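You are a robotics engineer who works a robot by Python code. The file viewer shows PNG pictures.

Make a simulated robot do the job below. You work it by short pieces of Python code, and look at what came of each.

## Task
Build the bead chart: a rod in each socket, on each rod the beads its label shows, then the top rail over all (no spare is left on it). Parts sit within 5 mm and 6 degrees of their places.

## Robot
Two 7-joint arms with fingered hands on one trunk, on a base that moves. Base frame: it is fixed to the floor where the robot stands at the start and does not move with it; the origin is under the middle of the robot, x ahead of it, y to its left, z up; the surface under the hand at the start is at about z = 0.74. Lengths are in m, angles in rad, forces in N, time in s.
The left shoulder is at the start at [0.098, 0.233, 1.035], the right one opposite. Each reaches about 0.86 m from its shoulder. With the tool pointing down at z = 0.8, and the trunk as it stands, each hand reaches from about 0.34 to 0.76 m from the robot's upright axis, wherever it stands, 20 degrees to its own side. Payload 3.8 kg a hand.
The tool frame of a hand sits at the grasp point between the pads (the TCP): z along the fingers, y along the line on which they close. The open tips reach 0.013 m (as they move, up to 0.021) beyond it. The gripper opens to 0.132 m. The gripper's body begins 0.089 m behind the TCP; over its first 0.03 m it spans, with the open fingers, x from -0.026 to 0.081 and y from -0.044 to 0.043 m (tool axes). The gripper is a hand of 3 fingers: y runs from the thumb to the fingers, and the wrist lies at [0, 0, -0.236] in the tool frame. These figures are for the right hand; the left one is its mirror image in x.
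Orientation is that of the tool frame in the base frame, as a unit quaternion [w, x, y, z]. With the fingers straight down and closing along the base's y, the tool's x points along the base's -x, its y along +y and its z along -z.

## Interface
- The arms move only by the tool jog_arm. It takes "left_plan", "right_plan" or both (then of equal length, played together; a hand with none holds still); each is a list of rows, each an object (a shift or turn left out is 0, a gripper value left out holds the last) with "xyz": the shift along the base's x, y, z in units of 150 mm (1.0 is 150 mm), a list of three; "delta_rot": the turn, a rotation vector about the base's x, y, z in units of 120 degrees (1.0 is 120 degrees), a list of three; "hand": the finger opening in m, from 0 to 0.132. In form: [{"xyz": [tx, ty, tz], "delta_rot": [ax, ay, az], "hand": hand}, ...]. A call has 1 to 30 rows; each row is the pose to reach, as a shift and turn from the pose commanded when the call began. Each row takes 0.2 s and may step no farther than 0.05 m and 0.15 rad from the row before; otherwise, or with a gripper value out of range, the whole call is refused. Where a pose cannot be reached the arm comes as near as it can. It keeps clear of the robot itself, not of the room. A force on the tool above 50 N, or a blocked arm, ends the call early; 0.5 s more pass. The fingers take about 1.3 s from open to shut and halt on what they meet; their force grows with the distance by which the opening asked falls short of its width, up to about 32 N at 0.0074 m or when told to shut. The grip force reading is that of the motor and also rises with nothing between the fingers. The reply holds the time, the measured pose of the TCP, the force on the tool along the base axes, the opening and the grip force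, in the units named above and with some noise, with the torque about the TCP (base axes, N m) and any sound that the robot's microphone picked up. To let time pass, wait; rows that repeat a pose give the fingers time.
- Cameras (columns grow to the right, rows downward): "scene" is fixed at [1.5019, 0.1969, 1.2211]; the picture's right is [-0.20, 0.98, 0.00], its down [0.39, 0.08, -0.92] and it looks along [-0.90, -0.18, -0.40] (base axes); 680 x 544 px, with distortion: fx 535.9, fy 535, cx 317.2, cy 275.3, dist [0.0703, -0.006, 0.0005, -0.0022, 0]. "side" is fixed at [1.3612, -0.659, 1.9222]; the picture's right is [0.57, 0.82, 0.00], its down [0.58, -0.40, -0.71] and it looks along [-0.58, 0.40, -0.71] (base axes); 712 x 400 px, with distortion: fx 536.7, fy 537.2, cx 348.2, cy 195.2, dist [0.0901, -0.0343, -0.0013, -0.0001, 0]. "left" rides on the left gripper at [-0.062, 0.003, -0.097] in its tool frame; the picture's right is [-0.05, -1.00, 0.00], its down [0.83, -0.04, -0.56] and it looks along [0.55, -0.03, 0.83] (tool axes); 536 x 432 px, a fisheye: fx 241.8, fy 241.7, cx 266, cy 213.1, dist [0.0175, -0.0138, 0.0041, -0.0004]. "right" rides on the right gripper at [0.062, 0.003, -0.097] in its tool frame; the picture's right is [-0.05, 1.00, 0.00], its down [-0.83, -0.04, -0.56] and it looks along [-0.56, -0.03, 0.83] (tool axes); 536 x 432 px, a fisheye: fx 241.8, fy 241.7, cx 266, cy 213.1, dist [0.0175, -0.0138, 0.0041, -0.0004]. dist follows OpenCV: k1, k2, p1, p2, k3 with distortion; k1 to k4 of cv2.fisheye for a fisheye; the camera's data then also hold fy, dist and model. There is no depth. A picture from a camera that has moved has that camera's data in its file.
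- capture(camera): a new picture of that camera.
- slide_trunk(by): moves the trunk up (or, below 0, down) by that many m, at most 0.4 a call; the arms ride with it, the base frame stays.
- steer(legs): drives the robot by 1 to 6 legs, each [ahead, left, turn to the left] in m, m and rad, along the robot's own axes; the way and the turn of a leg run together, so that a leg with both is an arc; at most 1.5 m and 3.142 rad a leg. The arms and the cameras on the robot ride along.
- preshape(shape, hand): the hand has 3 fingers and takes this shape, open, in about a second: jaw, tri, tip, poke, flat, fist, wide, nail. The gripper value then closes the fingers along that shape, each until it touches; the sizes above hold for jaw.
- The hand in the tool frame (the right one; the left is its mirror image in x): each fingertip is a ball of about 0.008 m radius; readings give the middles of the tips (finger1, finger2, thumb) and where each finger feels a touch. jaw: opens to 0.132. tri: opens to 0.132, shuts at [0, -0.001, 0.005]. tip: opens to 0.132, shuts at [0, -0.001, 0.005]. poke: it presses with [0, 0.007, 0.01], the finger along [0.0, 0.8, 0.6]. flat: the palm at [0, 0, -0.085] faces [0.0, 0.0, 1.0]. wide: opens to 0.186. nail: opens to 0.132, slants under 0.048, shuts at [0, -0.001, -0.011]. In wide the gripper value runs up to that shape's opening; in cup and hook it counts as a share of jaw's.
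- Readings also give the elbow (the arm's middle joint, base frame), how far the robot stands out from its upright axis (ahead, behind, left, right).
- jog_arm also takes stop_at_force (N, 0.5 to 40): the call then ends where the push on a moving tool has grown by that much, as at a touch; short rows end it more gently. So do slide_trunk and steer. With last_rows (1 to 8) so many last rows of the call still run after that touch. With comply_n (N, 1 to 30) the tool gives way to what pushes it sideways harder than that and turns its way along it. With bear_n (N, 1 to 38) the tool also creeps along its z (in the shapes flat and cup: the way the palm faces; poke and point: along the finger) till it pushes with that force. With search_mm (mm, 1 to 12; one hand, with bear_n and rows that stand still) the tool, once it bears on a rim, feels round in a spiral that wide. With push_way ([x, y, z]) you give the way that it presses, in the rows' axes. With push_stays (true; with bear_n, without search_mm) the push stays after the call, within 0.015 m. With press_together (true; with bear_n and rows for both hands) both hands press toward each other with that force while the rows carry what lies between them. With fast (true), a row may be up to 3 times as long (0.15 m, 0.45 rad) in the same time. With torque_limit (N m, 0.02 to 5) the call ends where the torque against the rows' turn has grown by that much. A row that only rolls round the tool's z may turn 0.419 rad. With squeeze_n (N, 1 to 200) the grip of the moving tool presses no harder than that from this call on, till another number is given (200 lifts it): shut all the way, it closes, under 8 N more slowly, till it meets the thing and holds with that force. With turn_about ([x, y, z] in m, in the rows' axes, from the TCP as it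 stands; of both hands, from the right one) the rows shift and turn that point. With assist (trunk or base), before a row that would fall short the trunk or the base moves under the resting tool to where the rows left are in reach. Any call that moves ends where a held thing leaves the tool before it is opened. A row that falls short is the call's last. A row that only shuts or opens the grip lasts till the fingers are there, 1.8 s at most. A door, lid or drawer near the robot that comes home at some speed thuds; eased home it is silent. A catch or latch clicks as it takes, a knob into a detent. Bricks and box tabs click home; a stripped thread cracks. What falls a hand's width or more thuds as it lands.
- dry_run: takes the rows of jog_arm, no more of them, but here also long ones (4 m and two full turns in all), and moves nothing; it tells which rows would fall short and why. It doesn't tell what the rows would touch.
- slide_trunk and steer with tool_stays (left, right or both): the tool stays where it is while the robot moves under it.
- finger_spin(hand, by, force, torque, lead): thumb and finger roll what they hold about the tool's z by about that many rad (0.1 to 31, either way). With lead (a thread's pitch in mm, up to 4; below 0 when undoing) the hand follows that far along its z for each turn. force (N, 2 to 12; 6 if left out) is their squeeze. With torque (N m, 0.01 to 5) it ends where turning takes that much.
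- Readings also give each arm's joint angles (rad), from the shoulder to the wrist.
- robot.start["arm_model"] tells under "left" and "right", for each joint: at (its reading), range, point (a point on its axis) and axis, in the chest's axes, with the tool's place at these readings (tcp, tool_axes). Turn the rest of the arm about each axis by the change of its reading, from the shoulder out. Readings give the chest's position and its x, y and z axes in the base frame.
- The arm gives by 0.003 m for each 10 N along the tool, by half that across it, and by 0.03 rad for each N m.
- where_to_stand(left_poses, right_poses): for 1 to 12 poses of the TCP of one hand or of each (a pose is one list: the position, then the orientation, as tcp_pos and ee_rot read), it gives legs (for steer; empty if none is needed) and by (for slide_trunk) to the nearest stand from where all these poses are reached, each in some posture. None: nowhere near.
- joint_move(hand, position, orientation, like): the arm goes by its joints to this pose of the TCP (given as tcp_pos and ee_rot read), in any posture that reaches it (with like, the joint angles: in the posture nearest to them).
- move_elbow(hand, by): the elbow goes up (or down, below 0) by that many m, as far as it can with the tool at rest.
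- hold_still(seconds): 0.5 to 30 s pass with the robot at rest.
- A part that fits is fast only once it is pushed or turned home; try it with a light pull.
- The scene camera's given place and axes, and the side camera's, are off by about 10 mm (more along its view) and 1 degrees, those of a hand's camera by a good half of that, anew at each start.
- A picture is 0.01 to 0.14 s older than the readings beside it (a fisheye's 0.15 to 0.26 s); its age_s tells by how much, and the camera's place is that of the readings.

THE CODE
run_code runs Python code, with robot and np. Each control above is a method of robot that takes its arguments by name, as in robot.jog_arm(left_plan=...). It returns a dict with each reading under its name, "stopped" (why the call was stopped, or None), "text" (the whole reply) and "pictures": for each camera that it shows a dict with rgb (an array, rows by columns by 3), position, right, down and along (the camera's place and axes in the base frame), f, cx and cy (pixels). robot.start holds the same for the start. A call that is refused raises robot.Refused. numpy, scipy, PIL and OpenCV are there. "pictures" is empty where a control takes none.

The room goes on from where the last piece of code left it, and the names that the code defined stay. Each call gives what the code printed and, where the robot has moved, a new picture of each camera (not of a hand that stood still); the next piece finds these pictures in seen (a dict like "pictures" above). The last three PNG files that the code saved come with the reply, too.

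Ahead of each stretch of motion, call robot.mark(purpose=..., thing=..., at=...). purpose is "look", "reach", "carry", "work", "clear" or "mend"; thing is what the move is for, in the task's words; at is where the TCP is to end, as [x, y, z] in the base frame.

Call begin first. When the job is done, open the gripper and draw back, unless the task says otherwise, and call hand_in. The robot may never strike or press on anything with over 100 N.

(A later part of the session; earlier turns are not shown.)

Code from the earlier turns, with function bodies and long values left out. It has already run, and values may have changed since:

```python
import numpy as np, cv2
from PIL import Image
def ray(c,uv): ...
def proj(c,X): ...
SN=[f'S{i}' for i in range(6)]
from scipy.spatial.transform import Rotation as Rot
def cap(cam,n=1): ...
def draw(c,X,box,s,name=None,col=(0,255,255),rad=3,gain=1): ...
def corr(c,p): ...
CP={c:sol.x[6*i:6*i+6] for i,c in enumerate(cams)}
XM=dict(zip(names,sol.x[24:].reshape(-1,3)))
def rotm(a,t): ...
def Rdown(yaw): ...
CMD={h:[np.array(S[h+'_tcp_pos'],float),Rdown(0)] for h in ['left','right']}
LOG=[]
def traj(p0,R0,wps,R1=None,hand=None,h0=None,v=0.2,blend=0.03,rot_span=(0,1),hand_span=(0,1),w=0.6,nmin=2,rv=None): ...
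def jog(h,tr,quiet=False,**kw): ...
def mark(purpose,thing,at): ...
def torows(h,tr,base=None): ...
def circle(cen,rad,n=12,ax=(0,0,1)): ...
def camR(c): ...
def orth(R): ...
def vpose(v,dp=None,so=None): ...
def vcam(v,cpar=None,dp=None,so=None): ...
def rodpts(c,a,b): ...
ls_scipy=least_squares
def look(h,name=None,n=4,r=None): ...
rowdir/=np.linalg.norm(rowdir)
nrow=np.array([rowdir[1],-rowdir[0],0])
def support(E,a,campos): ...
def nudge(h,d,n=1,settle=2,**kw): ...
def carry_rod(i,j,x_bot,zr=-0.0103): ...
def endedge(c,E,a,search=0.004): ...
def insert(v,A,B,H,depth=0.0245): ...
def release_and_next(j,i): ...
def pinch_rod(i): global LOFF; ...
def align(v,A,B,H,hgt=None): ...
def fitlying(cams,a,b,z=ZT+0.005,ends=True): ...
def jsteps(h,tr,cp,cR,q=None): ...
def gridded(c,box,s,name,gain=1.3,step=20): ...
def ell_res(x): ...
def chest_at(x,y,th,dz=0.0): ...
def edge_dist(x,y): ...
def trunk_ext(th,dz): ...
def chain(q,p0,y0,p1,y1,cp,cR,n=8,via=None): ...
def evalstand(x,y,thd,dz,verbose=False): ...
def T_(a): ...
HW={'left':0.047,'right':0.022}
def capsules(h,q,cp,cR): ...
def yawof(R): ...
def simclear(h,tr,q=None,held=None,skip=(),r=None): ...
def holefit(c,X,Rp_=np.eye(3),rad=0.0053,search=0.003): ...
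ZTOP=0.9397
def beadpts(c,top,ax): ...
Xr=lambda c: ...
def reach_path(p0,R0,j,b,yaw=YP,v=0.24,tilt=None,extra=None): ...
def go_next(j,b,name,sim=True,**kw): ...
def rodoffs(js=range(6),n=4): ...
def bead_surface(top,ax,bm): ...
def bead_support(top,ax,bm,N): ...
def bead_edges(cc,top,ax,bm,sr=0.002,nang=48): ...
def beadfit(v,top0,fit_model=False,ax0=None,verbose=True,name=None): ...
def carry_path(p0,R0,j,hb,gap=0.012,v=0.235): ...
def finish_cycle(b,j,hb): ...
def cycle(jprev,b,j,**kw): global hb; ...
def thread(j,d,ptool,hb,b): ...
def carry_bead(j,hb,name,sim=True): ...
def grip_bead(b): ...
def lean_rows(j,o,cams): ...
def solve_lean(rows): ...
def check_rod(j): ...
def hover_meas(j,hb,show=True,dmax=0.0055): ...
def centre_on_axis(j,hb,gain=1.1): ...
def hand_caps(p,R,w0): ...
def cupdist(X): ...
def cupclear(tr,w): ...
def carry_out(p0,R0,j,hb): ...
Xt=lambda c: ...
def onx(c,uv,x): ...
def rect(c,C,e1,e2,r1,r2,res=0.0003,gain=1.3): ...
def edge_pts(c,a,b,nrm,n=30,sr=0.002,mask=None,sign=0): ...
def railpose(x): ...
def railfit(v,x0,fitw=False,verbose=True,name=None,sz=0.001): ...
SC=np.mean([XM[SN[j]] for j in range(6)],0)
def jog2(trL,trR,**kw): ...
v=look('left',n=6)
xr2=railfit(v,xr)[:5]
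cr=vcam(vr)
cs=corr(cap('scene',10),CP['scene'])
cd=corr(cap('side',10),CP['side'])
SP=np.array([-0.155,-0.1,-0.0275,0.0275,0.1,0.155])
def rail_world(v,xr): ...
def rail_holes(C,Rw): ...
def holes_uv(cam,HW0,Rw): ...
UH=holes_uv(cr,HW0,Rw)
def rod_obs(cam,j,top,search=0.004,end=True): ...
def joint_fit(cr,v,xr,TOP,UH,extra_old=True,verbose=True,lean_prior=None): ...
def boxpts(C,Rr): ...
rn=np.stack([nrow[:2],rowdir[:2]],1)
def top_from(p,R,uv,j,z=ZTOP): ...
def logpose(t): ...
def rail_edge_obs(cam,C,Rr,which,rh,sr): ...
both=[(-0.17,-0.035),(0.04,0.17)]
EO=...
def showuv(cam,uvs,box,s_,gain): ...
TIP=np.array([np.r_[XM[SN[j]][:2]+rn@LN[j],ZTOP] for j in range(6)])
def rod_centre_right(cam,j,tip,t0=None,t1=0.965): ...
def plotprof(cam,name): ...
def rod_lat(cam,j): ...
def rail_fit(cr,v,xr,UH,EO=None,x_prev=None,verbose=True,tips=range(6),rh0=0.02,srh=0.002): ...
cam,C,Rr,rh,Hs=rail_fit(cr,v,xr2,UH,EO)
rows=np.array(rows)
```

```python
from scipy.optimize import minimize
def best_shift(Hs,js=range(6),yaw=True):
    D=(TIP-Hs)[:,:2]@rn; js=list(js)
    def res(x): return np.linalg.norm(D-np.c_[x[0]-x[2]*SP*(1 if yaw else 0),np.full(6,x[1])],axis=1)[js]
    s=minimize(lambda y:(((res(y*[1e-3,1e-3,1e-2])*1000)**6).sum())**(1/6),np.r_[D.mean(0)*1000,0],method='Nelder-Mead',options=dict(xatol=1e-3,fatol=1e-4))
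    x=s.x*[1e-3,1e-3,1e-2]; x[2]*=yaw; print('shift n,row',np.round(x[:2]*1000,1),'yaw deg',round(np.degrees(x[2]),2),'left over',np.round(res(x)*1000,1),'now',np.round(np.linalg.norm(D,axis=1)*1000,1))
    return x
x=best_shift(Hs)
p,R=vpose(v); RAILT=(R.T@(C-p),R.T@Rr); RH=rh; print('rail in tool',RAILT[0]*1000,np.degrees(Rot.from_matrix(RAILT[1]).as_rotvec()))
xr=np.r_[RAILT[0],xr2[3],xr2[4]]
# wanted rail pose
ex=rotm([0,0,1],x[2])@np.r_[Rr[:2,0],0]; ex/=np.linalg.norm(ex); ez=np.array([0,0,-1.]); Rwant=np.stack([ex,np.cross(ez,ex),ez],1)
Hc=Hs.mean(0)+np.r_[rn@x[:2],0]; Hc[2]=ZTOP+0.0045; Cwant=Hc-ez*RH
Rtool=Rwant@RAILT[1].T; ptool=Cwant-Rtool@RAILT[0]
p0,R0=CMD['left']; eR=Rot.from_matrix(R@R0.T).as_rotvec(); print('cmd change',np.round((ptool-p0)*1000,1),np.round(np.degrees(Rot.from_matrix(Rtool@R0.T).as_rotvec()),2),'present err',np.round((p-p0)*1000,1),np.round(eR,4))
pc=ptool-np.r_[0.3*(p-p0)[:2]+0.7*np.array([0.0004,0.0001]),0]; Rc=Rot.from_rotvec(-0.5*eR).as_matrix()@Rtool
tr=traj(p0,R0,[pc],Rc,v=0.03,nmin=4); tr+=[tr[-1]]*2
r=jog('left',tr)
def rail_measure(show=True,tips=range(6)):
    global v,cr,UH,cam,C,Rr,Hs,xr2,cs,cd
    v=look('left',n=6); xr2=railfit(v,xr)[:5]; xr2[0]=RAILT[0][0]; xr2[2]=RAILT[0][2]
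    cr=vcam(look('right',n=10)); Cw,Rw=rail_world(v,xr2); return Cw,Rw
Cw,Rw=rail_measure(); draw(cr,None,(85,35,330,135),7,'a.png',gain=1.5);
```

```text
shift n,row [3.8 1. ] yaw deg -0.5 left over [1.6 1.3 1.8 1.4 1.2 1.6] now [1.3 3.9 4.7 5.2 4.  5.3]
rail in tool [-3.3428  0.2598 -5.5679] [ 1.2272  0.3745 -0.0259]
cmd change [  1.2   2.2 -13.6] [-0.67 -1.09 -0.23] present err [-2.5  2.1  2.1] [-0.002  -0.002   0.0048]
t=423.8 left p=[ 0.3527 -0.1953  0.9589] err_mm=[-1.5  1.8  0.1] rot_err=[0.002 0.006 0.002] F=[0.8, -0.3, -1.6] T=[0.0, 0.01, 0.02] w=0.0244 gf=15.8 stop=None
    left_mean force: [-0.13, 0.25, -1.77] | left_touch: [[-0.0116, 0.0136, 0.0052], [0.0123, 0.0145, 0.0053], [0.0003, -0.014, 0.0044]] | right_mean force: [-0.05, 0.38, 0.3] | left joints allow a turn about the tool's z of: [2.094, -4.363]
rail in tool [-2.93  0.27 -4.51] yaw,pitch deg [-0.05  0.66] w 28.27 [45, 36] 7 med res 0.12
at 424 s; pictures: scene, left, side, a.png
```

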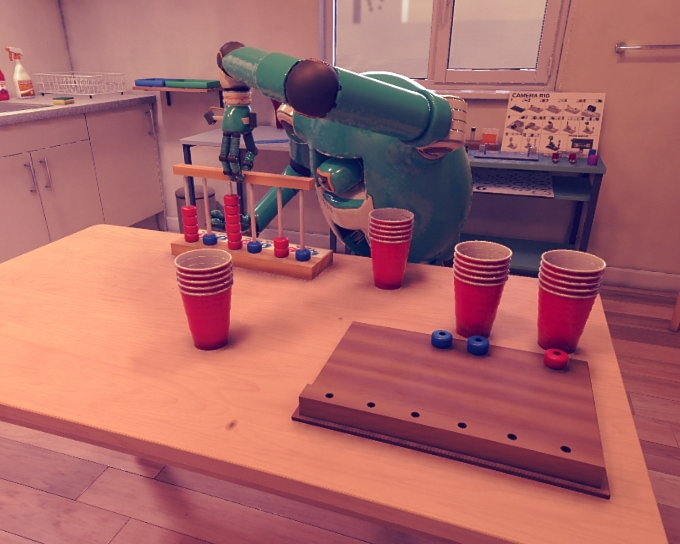

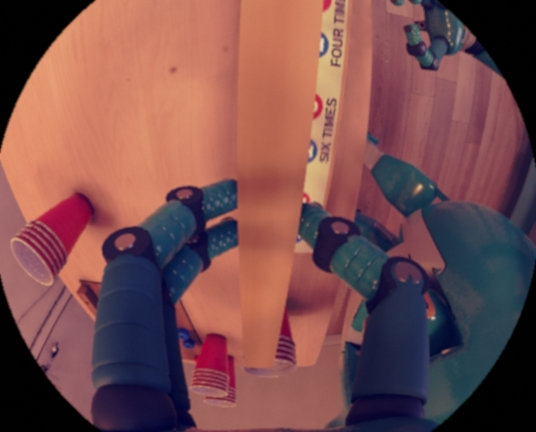

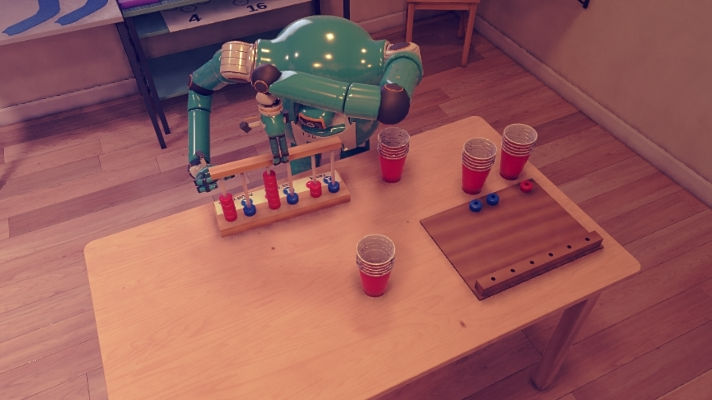

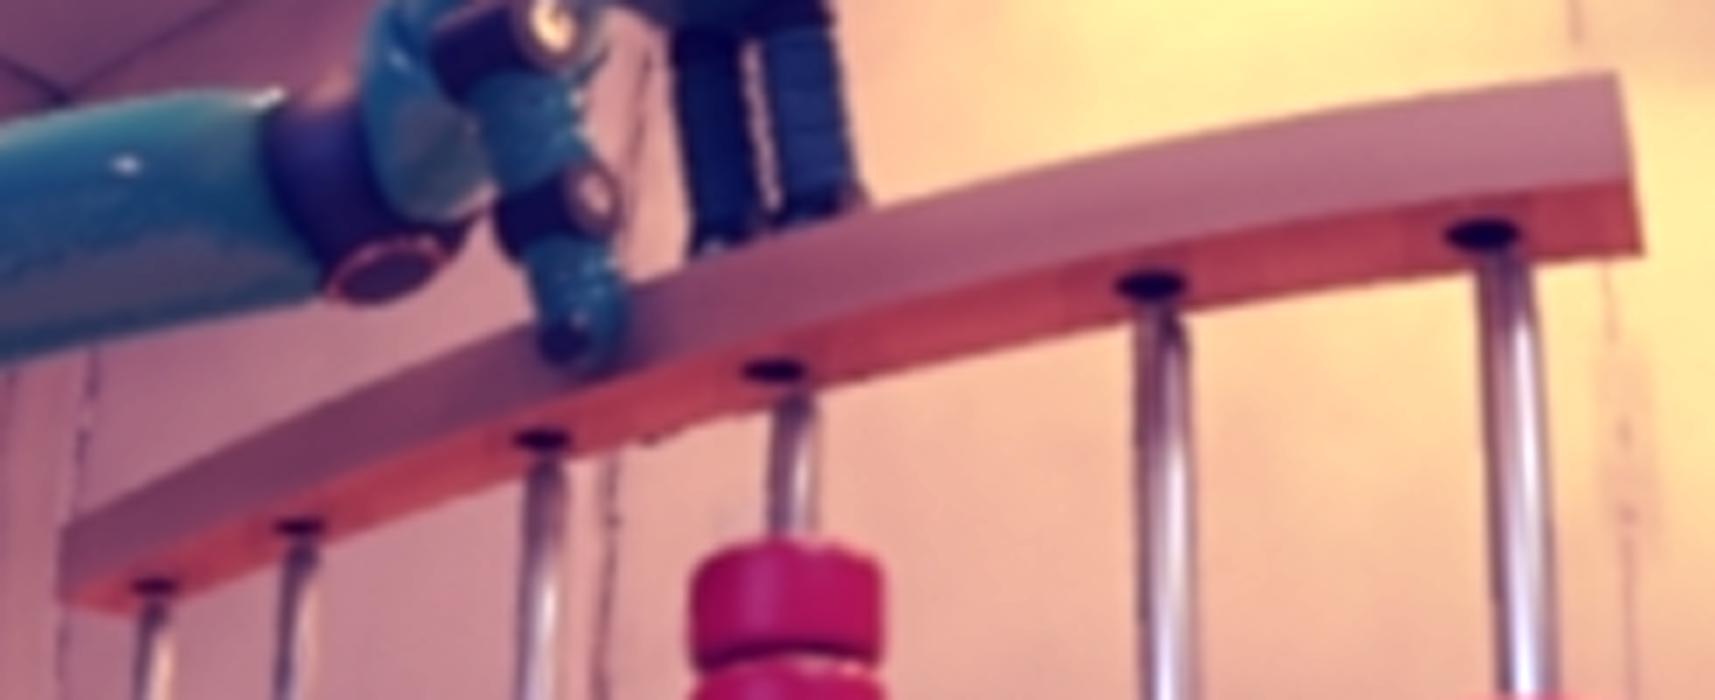

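```python
def rail_state(show=True,tips=range(6),holes=True):
    global v,cr,UH,cam,C,Rr,Hs
    v=look('left',n=8); xq=railfit(v,xr)[:5]; cr=vcam(look('right',n=10)); p,R=vpose(v)
    Rt_=RAILT[1]@rotm([0,0,1],xq[3]-xr[3]); Cw=p+R@np.r_[RAILT[0][0],xq[1],RAILT[0][2]]; Rw=R@Rt_
    H0=rail_holes(Cw,Rw); UH=[]
    for j in range(6):
        u=proj(cr,H0[j])[0]; img=cr['rgb'][...,0].astype(float); rx=5.5*0.27/np.linalg.norm(H0[j]-cr['position'])+1.5
        for _ in range(4):
            ys,xs=np.mgrid[int(u[1])-5:int(u[1])+7,int(u[0])-9:int(u[0])+11]; m_=((xs-u[0])/rx)**2+((ys-u[1])/(0.5*rx))**2<1; w_=img[ys,xs]; lo=w_[m_].min(); ww=np.clip(lo+0.55*(np.percentile(w_[m_],90)-lo)-w_,0,None)*m_
            u=np.array([(ww*xs).sum(),(ww*ys).sum()])/ww.sum()
        UH.append(u)
    UH=np.array(UH); print('hole px - predicted',np.round(UH-proj(cr,H0),2).tolist())
    E=rail_edge_obs(cr,Cw,Rw,[(-1,0,[(-0.17,-0.06),(0.1,0.17)]),(-1,1,both)],RH,0.002)
    lat=[(j,ray(cr,proj(cr,rod_lat(cr,j)[0]))[0]) for j in tips]
    def unpack(x): return corr(cr,x[:6]),Cw+x[6:9],Rot.from_rotvec(x[9]*rowdir+x[10]*nrow+x[11]*np.array([0,0,1.])).as_matrix()@Rw
    def f(x):
        cam,C,Rr=unpack(x); r=[(x[:6]-CAM0)/np.r_[[0.0004]*3,[0.0012]*3],[x[6:9]@nrow/0.0005,x[6:9]@rowdir/0.001,x[8]/0.0008,x[9]/0.004,x[10]/0.004,x[11]/0.002]]
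        r.append((proj(cam,rail_holes(C,Rr))-UH).ravel()/0.2); Rc=orth(camR(cam))@orth(camR(cr)).T
        for j,d in lat:
            s=XM[SN[j]]; n=np.cross(TIP[j]-s,s-cam['position']); n/=np.linalg.norm(n); r.append([(Rc@d)@n*np.linalg.norm(TIP[j]-cam['position'])/0.0005])
        for sy,z,uv in E:
            a=C+Rr@np.array([0,sy*0.014,z*RH]); n=np.cross(Rr[:,0],a-cam['position']); n/=np.linalg.norm(n); n*=np.sign(n[2]); r.append((ray(cam,uv)@n*cam['f']+0.34*(z==0))/(0.15*np.sqrt(len(uv))))
        return np.concatenate(r)
    s=ls_scipy(f,np.r_[CAM0,np.zeros(6)],loss='soft_l1',x_scale=0.001); cam,C,Rr=unpack(s.x); Hs=rail_holes(C,Rr)
    print('cost',round(2*s.cost,1),'cam',np.round(s.x[:6]*1000,1),'rail n,row,z',np.round(np.array([s.x[6:9]@nrow,s.x[6:9]@rowdir,s.x[8]])*1000,1),'rot',np.round(np.degrees(s.x[9:12]),2))
    print('tip-hole (n,row)',np.round((TIP-Hs)[:,:2]@rn*1000,1).tolist(),'gap',np.round((Hs-TIP)[:,2]*1000,1))
    ims=[]
    for j in range(6):
        u=np.round(UH[j]).astype(int)
        ims.append(draw(cam,np.r_[rodpts(cam,XM[SN[j]],TIP[j]),circle(Hs[j],0.0055,12)],(u[0]-10,u[1]-8,u[0]+10,u[1]+18),15,rad=2,gain=1.6,col=(0,255,255)))
    Image.fromarray(np.hstack(ims[::-1])).save('a.png')
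CAM0=np.array([-0.1,-0.5,0.1,0.5,-0.8,0.2])*0.001
rail_state(); x=best_shift(Hs)
```

```text
rail in tool [-2.78  0.26 -4.5 ] yaw,pitch deg [-0.06  0.63] w 28.27 [45, 35] 7 med res 0.12
hole px - predicted [[-0.34, 1.03], [-0.53, 1.25], [-0.19, 1.18], [-0.24, 1.27], [0.07, 1.34], [0.14, 1.24]]
cost 23.2 cam [-0.2 -0.6  0.1  0.7 -1.1  0.1] rail n,row,z [-0.1  0.9 -0.4] rot [ 0.04  0.1  -0.04]
tip-hole (n,row) [[1.4, -2.4], [2.6, -0.1], [3.4, -2.7], [2.9, -0.2], [1.1, -0.8], [1.5, 0.2]] gap [3.7 4.  4.2 4.4 4.7 4.9]
shift n,row [ 2.3 -1.4] yaw deg 0.1 left over [1.6 1.3 1.8 1.4 1.2 1.6] now [2.8 2.6 4.4 2.9 1.3 1.5]
at 424 s; pictures: a.png
```

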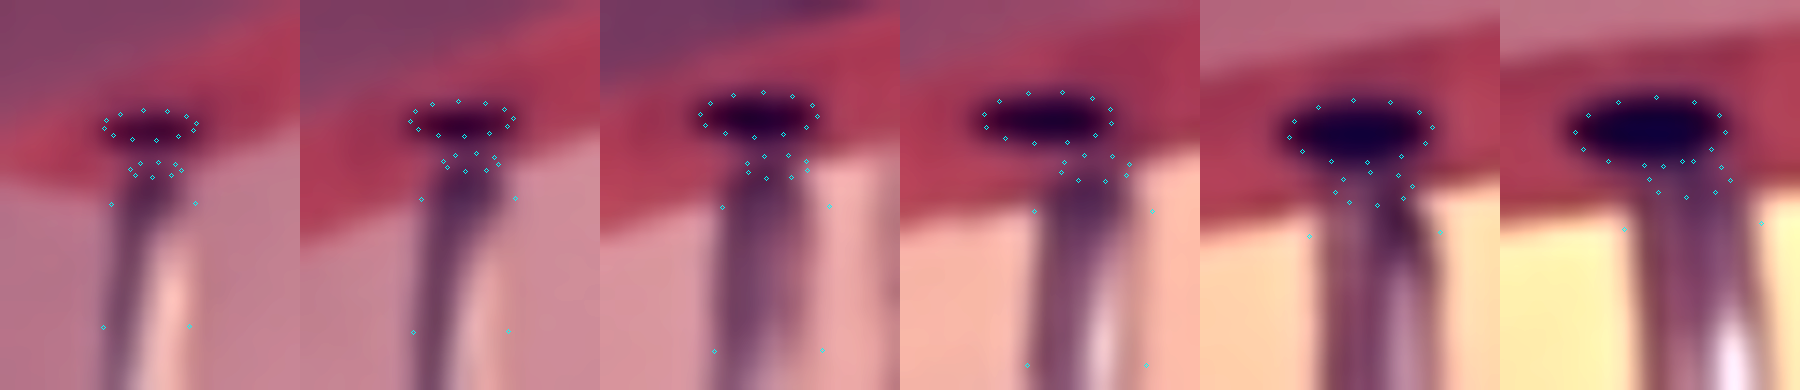

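```python
r=nudge('left',np.r_[rn@x[:2]*0.9,-0.001],n=2,settle=2)
rail_state(); x=best_shift(Hs,yaw=False)
```

```text
t=424.7 left p=[ 0.3541 -0.1971  0.9566] err_mm=[-1.8  1.7 -1.2] rot_err=[0.001 0.005 0.002] F=[0.0, 0.3, -0.9] T=[-0.01, -0.01, -0.03] w=0.0244 gf=16.0 stop=None
    left_mean force: [0.08, -0.15, -1.26] | left_touch: [[-0.0119, 0.0142, 0.0042], [0.0125, 0.0136, 0.0044], [0.0001, -0.0134, 0.0036]] | right_mean force: [-0.22, -0.14, 0.26] | left joints allow a turn about the tool's z of: [2.094, -4.363]
rail in tool [-2.94  0.27 -4.53] yaw,pitch deg [-0.06  0.64] w 28.27 [43, 33] 7 med res 0.1
hole px - predicted [[-1.14, 0.32], [-0.86, 0.84], [-0.45, 1.16], [-0.99, 1.18], [-0.98, 1.33], [-0.72, 1.55]]
cost 35.3 cam [-0.2 -0.6  0.2  0.7 -0.6  0.2] rail n,row,z [-0.6  1.4 -0.4] rot [ 0.07 -0.02  0.1 ]
tip-hole (n,row) [[-0.9, -1.3], [0.4, 1.1], [1.5, -1.6], [1.1, 1.0], [-0.5, 0.4], [0.1, 1.4]] gap [2.4 2.4 2.4 2.4 2.4 2.4]
shift n,row [ 0.4 -0.2] yaw deg 0.0 left over [1.7 1.3 1.7 1.4 1.1 1.6] now [1.6 1.2 2.2 1.5 0.6 1.4]
at 425 s; pictures: scene, side, a.png
```

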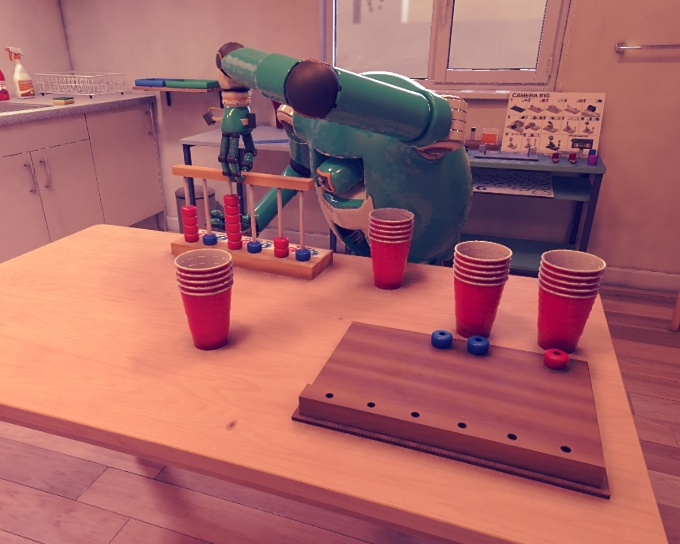

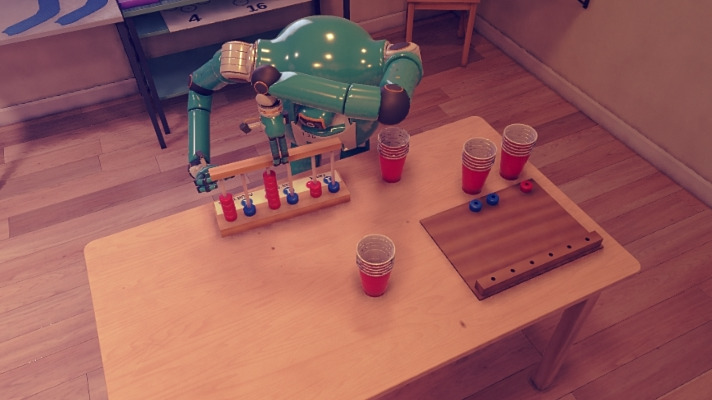

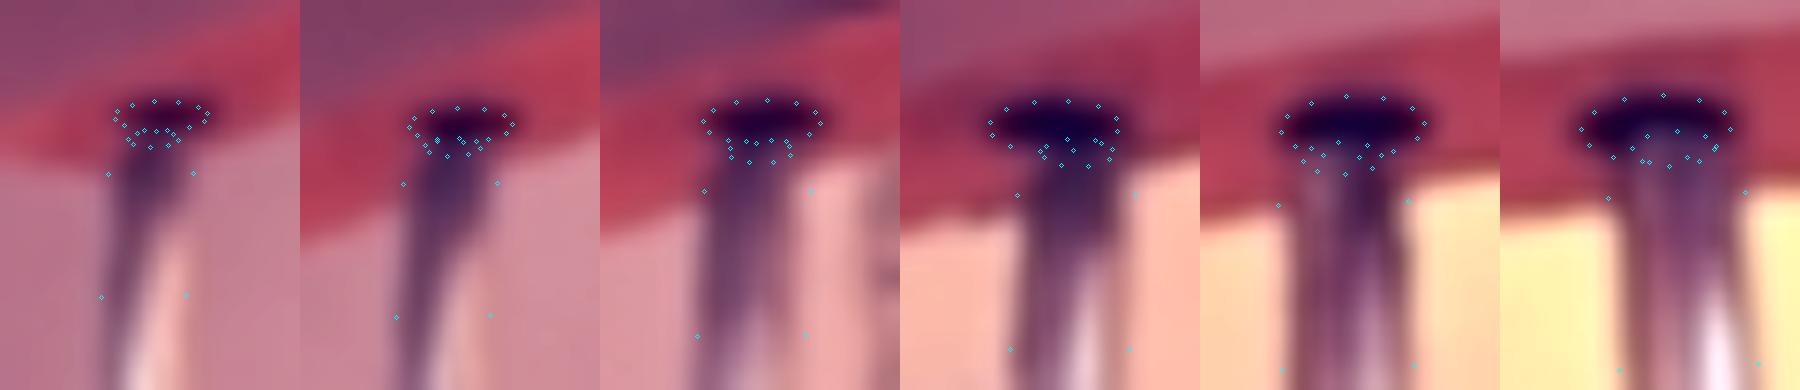

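```python
p_before=vpose(v)[0]; gap0=(Hs-TIP)[:,2].mean()
p0,R0=CMD['left']
tr=[(p0+np.r_[rn@[0.0002,0.0001],-z],R0,None) for z in (0.002,0.004,0.0065,0.010,0.014,0.018,0.021)]
r=jog('left',tr,stop_at_force=3.0)
v=look('left',n=6); p,R=vpose(v); print('sunk',round((p_before[2]-p[2]-gap0)*1000,1)); xq=railfit(v,xr)
cr=vcam(look('right',n=8)); draw(cr,None,(85,40,330,140),7,'a.png',gain=1.5);
```

```text
t=426.7 left p=[ 0.355  -0.1971  0.9402] err_mm=[0. 0. 0.] rot_err=[0.001 0.005 0.002] F=[-0.7, 0.2, 0.8] T=[0.0, 0.01, 0.01] w=0.0246 gf=15.6 stop=stopped in row 7 (left hand): the force on the tool changed by as much as was asked; the commanded pose now lies on the row's line, as far along as the tool got
    left_touch: [[-0.012, 0.0143, 0.0043], [0.0118, 0.0146, 0.005], [0.0, -0.0146, 0.0044]] | left joints allow a turn about the tool's z of: [2.094, -4.363] | stopped in row 7 (left hand): the force on the tool changed by as much as was asked; the commanded pose now lies on the row's line, as far along as the tool got
sunk 13.6
rail in tool [-3.27  0.16 -4.78] yaw,pitch deg [-0.09  0.59] w 28.27 [40, 36] 7 med res 0.08
at 427 s; pictures: scene, left, side, a.png
```

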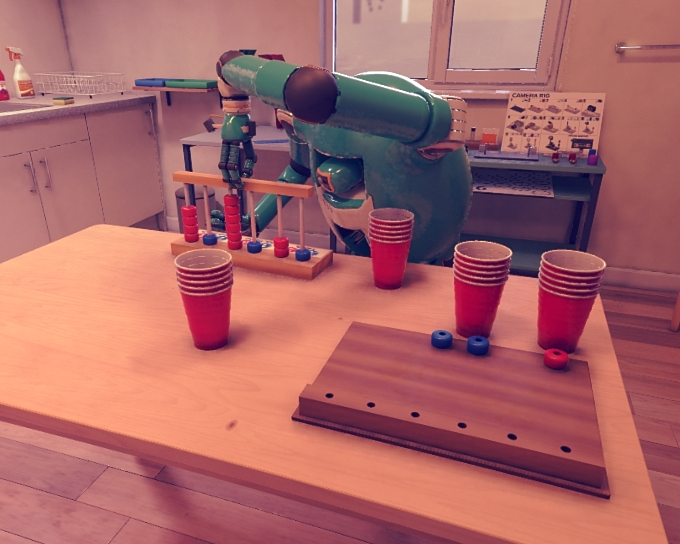

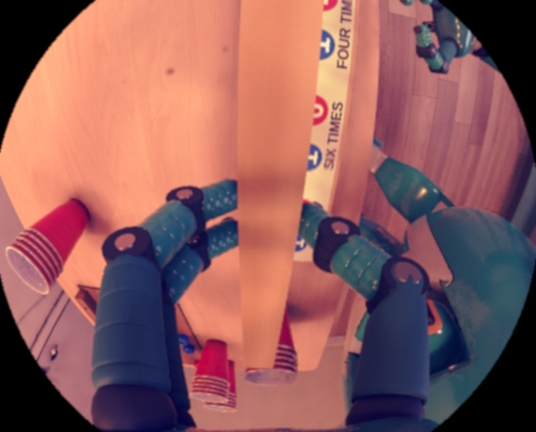

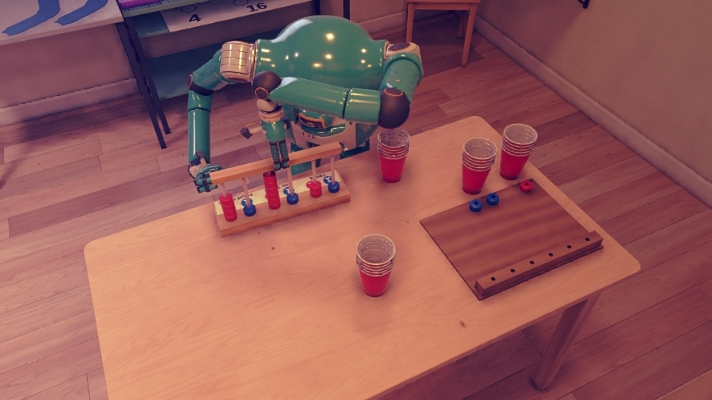

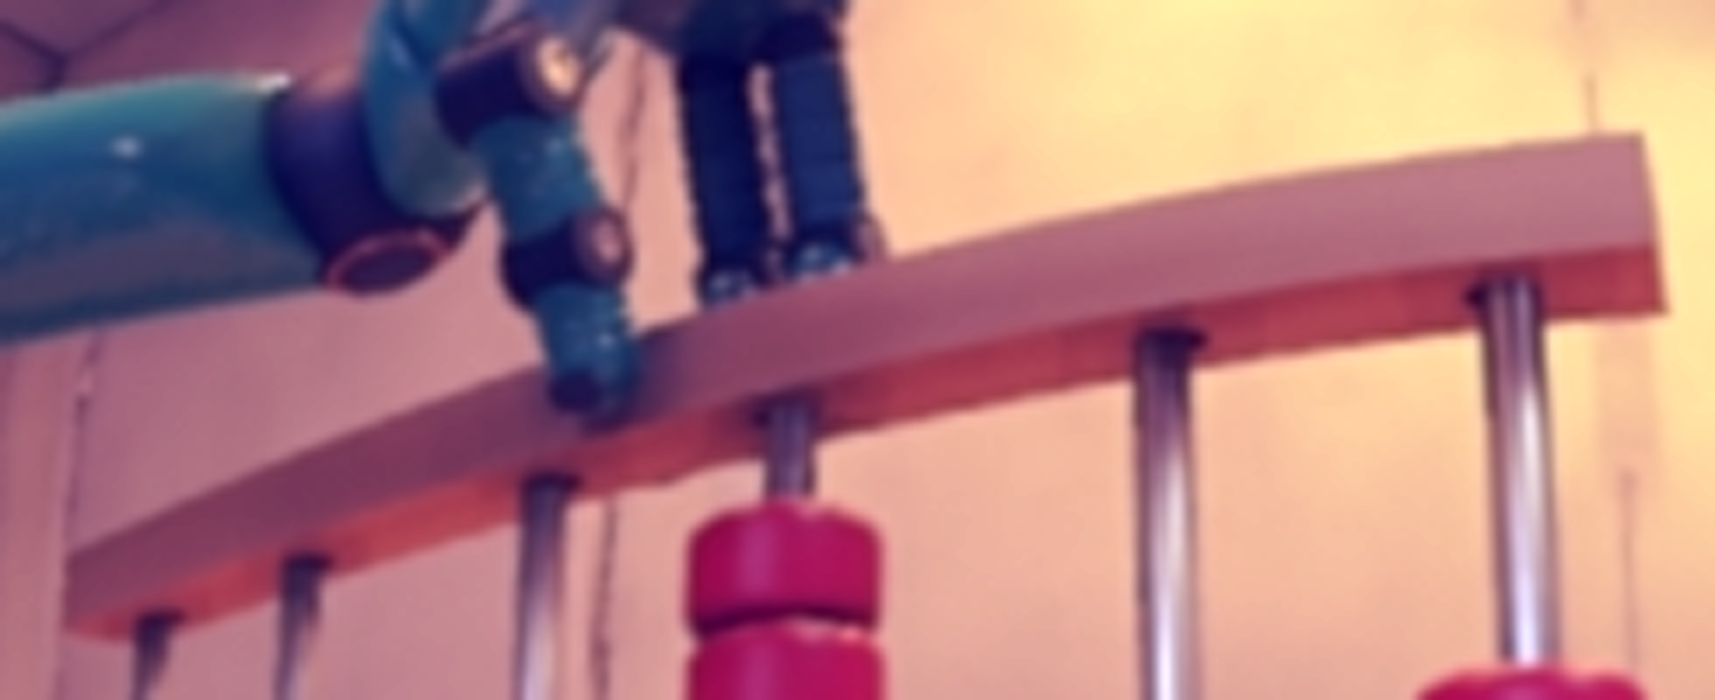

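```python
def rail_height(cam):
    out=[]
    for t0,t1 in ((-0.17,-0.11),(-0.10,-0.06),(0.11,0.17)):
        a=np.r_[(SC+t0*rowdir-0.014*nrow)[:2],0.946]; b=np.r_[(SC+t1*rowdir-0.014*nrow)[:2],0.946]
        E=edge_pts(cam,a,b,np.array([0,0,1.]),n=8,sr=0.004); out.append(round(float(np.median(E[:,2]))*1000,2) if len(E) else None)
    return out
def rail_height_scene():
    cam=corr(cap('scene',8),CP['scene']); out=[]
    for t0,t1 in ((-0.145,-0.11),(-0.09,-0.06),(0.04,0.09),(0.11,0.145)):
        a=np.r_[(SC+t0*rowdir+0.014*nrow)[:2],0.9257]; b=np.r_[(SC+t1*rowdir+0.014*nrow)[:2],0.9257]
        E=edge_pts(cam,a,b,np.array([0,0,1.]),n=8,sr=0.004); out.append(round(float(np.median(E[:,2]))*1000,2) if len(E) else None)
    return out
print('before',rail_height(cr),rail_height_scene())
CMD['left']=[p.copy(),R.copy()]; p0,R0=CMD['left']
mark('work','top rail',p0-[0,0,0.003])
r=jog('left',[(p0-[0,0,z],R0,None) for z in (0.0015,0.003,0.0045,0.006)],stop_at_force=8.0)
v=look('left',n=6); xq=railfit(v,xr); cr=vcam(look('right',n=8)); print('after',rail_height(cr),rail_height_scene(),vpose(v)[0])
```

```text
before [946.52, 946.29, 945.29] [926.61, 926.48, 926.16, 926.38]
t=428.2 left p=[ 0.3537 -0.1969  0.9423] err_mm=[0. 0. 0.] rot_err=[-0.005  0.002  0.002] F=[0.2, -0.2, 2.8] T=[0.0, -0.04, 0.0] w=0.0245 gf=16.5 stop=stopped in row 4 (left hand): the force on the tool changed by as much as was asked; the commanded pose now lies on the row's line, as far along as the tool got
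    left_touch: [[-0.0125, 0.0139, 0.0056], [0.0113, 0.0141, 0.006], [0.0002, -0.0143, 0.0038]] | left joints allow a turn about the tool's z of: [2.094, -4.363] | stopped in row 4 (left hand): the force on the tool changed by as much as was asked; the commanded pose now lies on the row's line, as far along as the tool got
rail in tool [-2.91  0.02 -5.15] yaw,pitch deg [-0.11  0.72] w 28.27 [40, 40] 7 med res 0.12
after [947.4, 947.13, 946.17] [926.81, 926.91, 926.48, 926.78] [ 0.3533 -0.1974  0.9423]
at 428 s; pictures: scene, side
```

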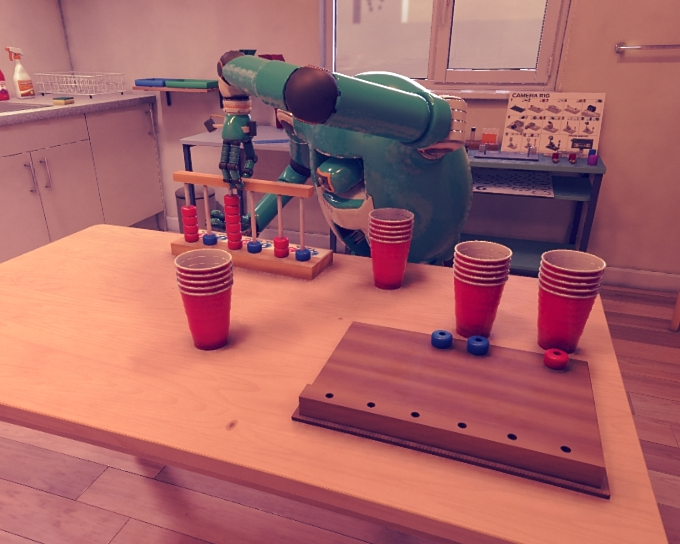

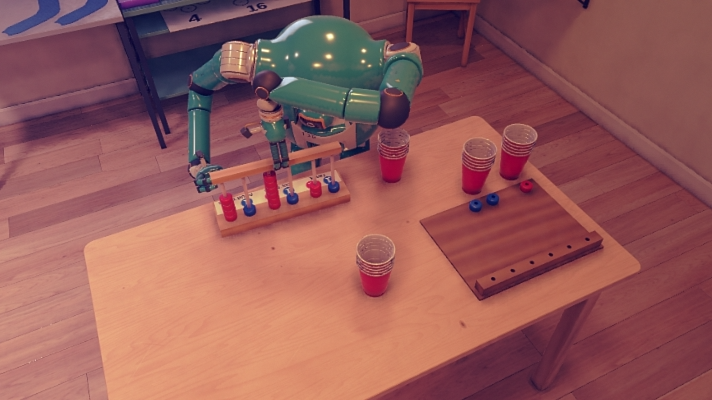

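```python
p,R=vpose(v); CMD['left']=[p.copy(),R.copy()]; p0,R0=CMD['left']
vr=look('right',n=3); CMD['right']=[vr['p'].copy(),vr['R'].copy()]; pr0,Rr0=CMD['right']
endL=np.array([0.53,-0.07,1.04])
trL=traj(p0,R0,[p0+[0,0,0.075],endL],Rdown(np.radians(-80)),hand=0.10,h0=0.05,hand_span=(0.2,0.8),v=0.16,blend=0.03,rot_span=(0.35,1)); trL+=[trL[-1]]
trR=traj(pr0,Rr0,[pr0+[-0.085,-0.045,0.02]],hand=0.06,h0=0.022,v=0.1,nmin=len(trL)-1); trR+=[trR[-1]]; assert len(trR)==len(trL)
HW['left']=0.06; simclear('left',trL[2:]); HW['right']=0.06; simclear('right',trR)
print(robot.dry_run(left_plan=torows('left',trL),right_plan=torows('right',trR))['text'].split('\n')[0])
mark('clear','top rail',endL)
r=jog('left',[(p0,R0,0.05)]); print(r['left_fingertips'])
assert not r.get('left_touch')
r=jog2(trL,trR)
cs=corr(cap('scene',10),CP['scene']); cd=corr(cap('side',10),CP['side']); vr=look('right',n=10); cr=vcam(vr); vl=look('left',n=8); cl=vcam(vl)
draw(cs,None,(160,155,345,290),8,'a.png',gain=1.1); draw(cr,None,(80,40,300,240),6,'b.png',gain=1.5); draw(cl,None,(290,20,520,250),5,'c.png',gain=1.2); print(rail_height_scene())
```

```text
sim 10 rows err 0.0001 margin (0.15, 6, 9) step 0.1 [('set3', (0.059, 'thb', 0)), ('set2', (0.062, 'f1b', 0)), ('set4', (0.076, 'thb', 3)), ('set5', (0.111, 'thb', 6)), ('cupA', (0.124, 'upper', 8))] elbow [0.64 0.19 1.18]
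sim 12 rows err 0.0002 margin (0.64, 4, 0) step 0.02 [('table', (0.032, 'f2b', 0)), ('set2', (0.289, 'upper', 0))] elbow [-0.25 -0.18  0.91]
every row is in reach
t=429.4 left p=[ 0.3543 -0.1974  0.9408] err_mm=[ 1.  -0.  -1.5] rot_err=[ 0.    -0.008 -0.004] F=[-0.6, -0.3, -0.7] T=[-0.01, 0.05, 0.01] w=0.0496 gf=0.1 stop=None
    left_mean force: [0.02, -0.17, 1.0] | right_mean force: [-0.22, 0.01, -0.27] | left joints allow a turn about the tool's z of: [2.094, -4.363]
[[-0.012, 0.0329, 0.0043], [0.0127, 0.0336, 0.0054], [0.0, -0.0346, 0.0045]]
t=432.1 left p=[ 0.5303 -0.0683  1.0375] err_mm=[ 0.3  1.7 -2.5] rot_err=[-0.001 -0.004  0.001] F=[0.4, -0.1, 0.1] T=[0.0, -0.01, -0.04] w=0.0999 gf=0.0 stop=None
    left joints allow a turn about the tool's z of: [2.094, -4.189] | right joints allow a turn about the tool's z of: [1.396, -6.283]
t=432.1 right p=[ 0.0992 -0.3604  0.8196] err_mm=[-0.3 -0.8  0.4] rot_err=[0.    0.    0.002] F=[0.8, 0.3, -0.4] T=[0.01, 0.03, 0.0] w=0.0598 gf=0.2 stop=None
    left joints allow a turn about the tool's z of: [2.094, -4.189] | right joints allow a turn about the tool's z of: [1.396, -6.283]
[926.57, 926.63, 925.96, 926.29]
at 432 s; pictures: scene, right, left, side, a.png, b.png, c.png
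```

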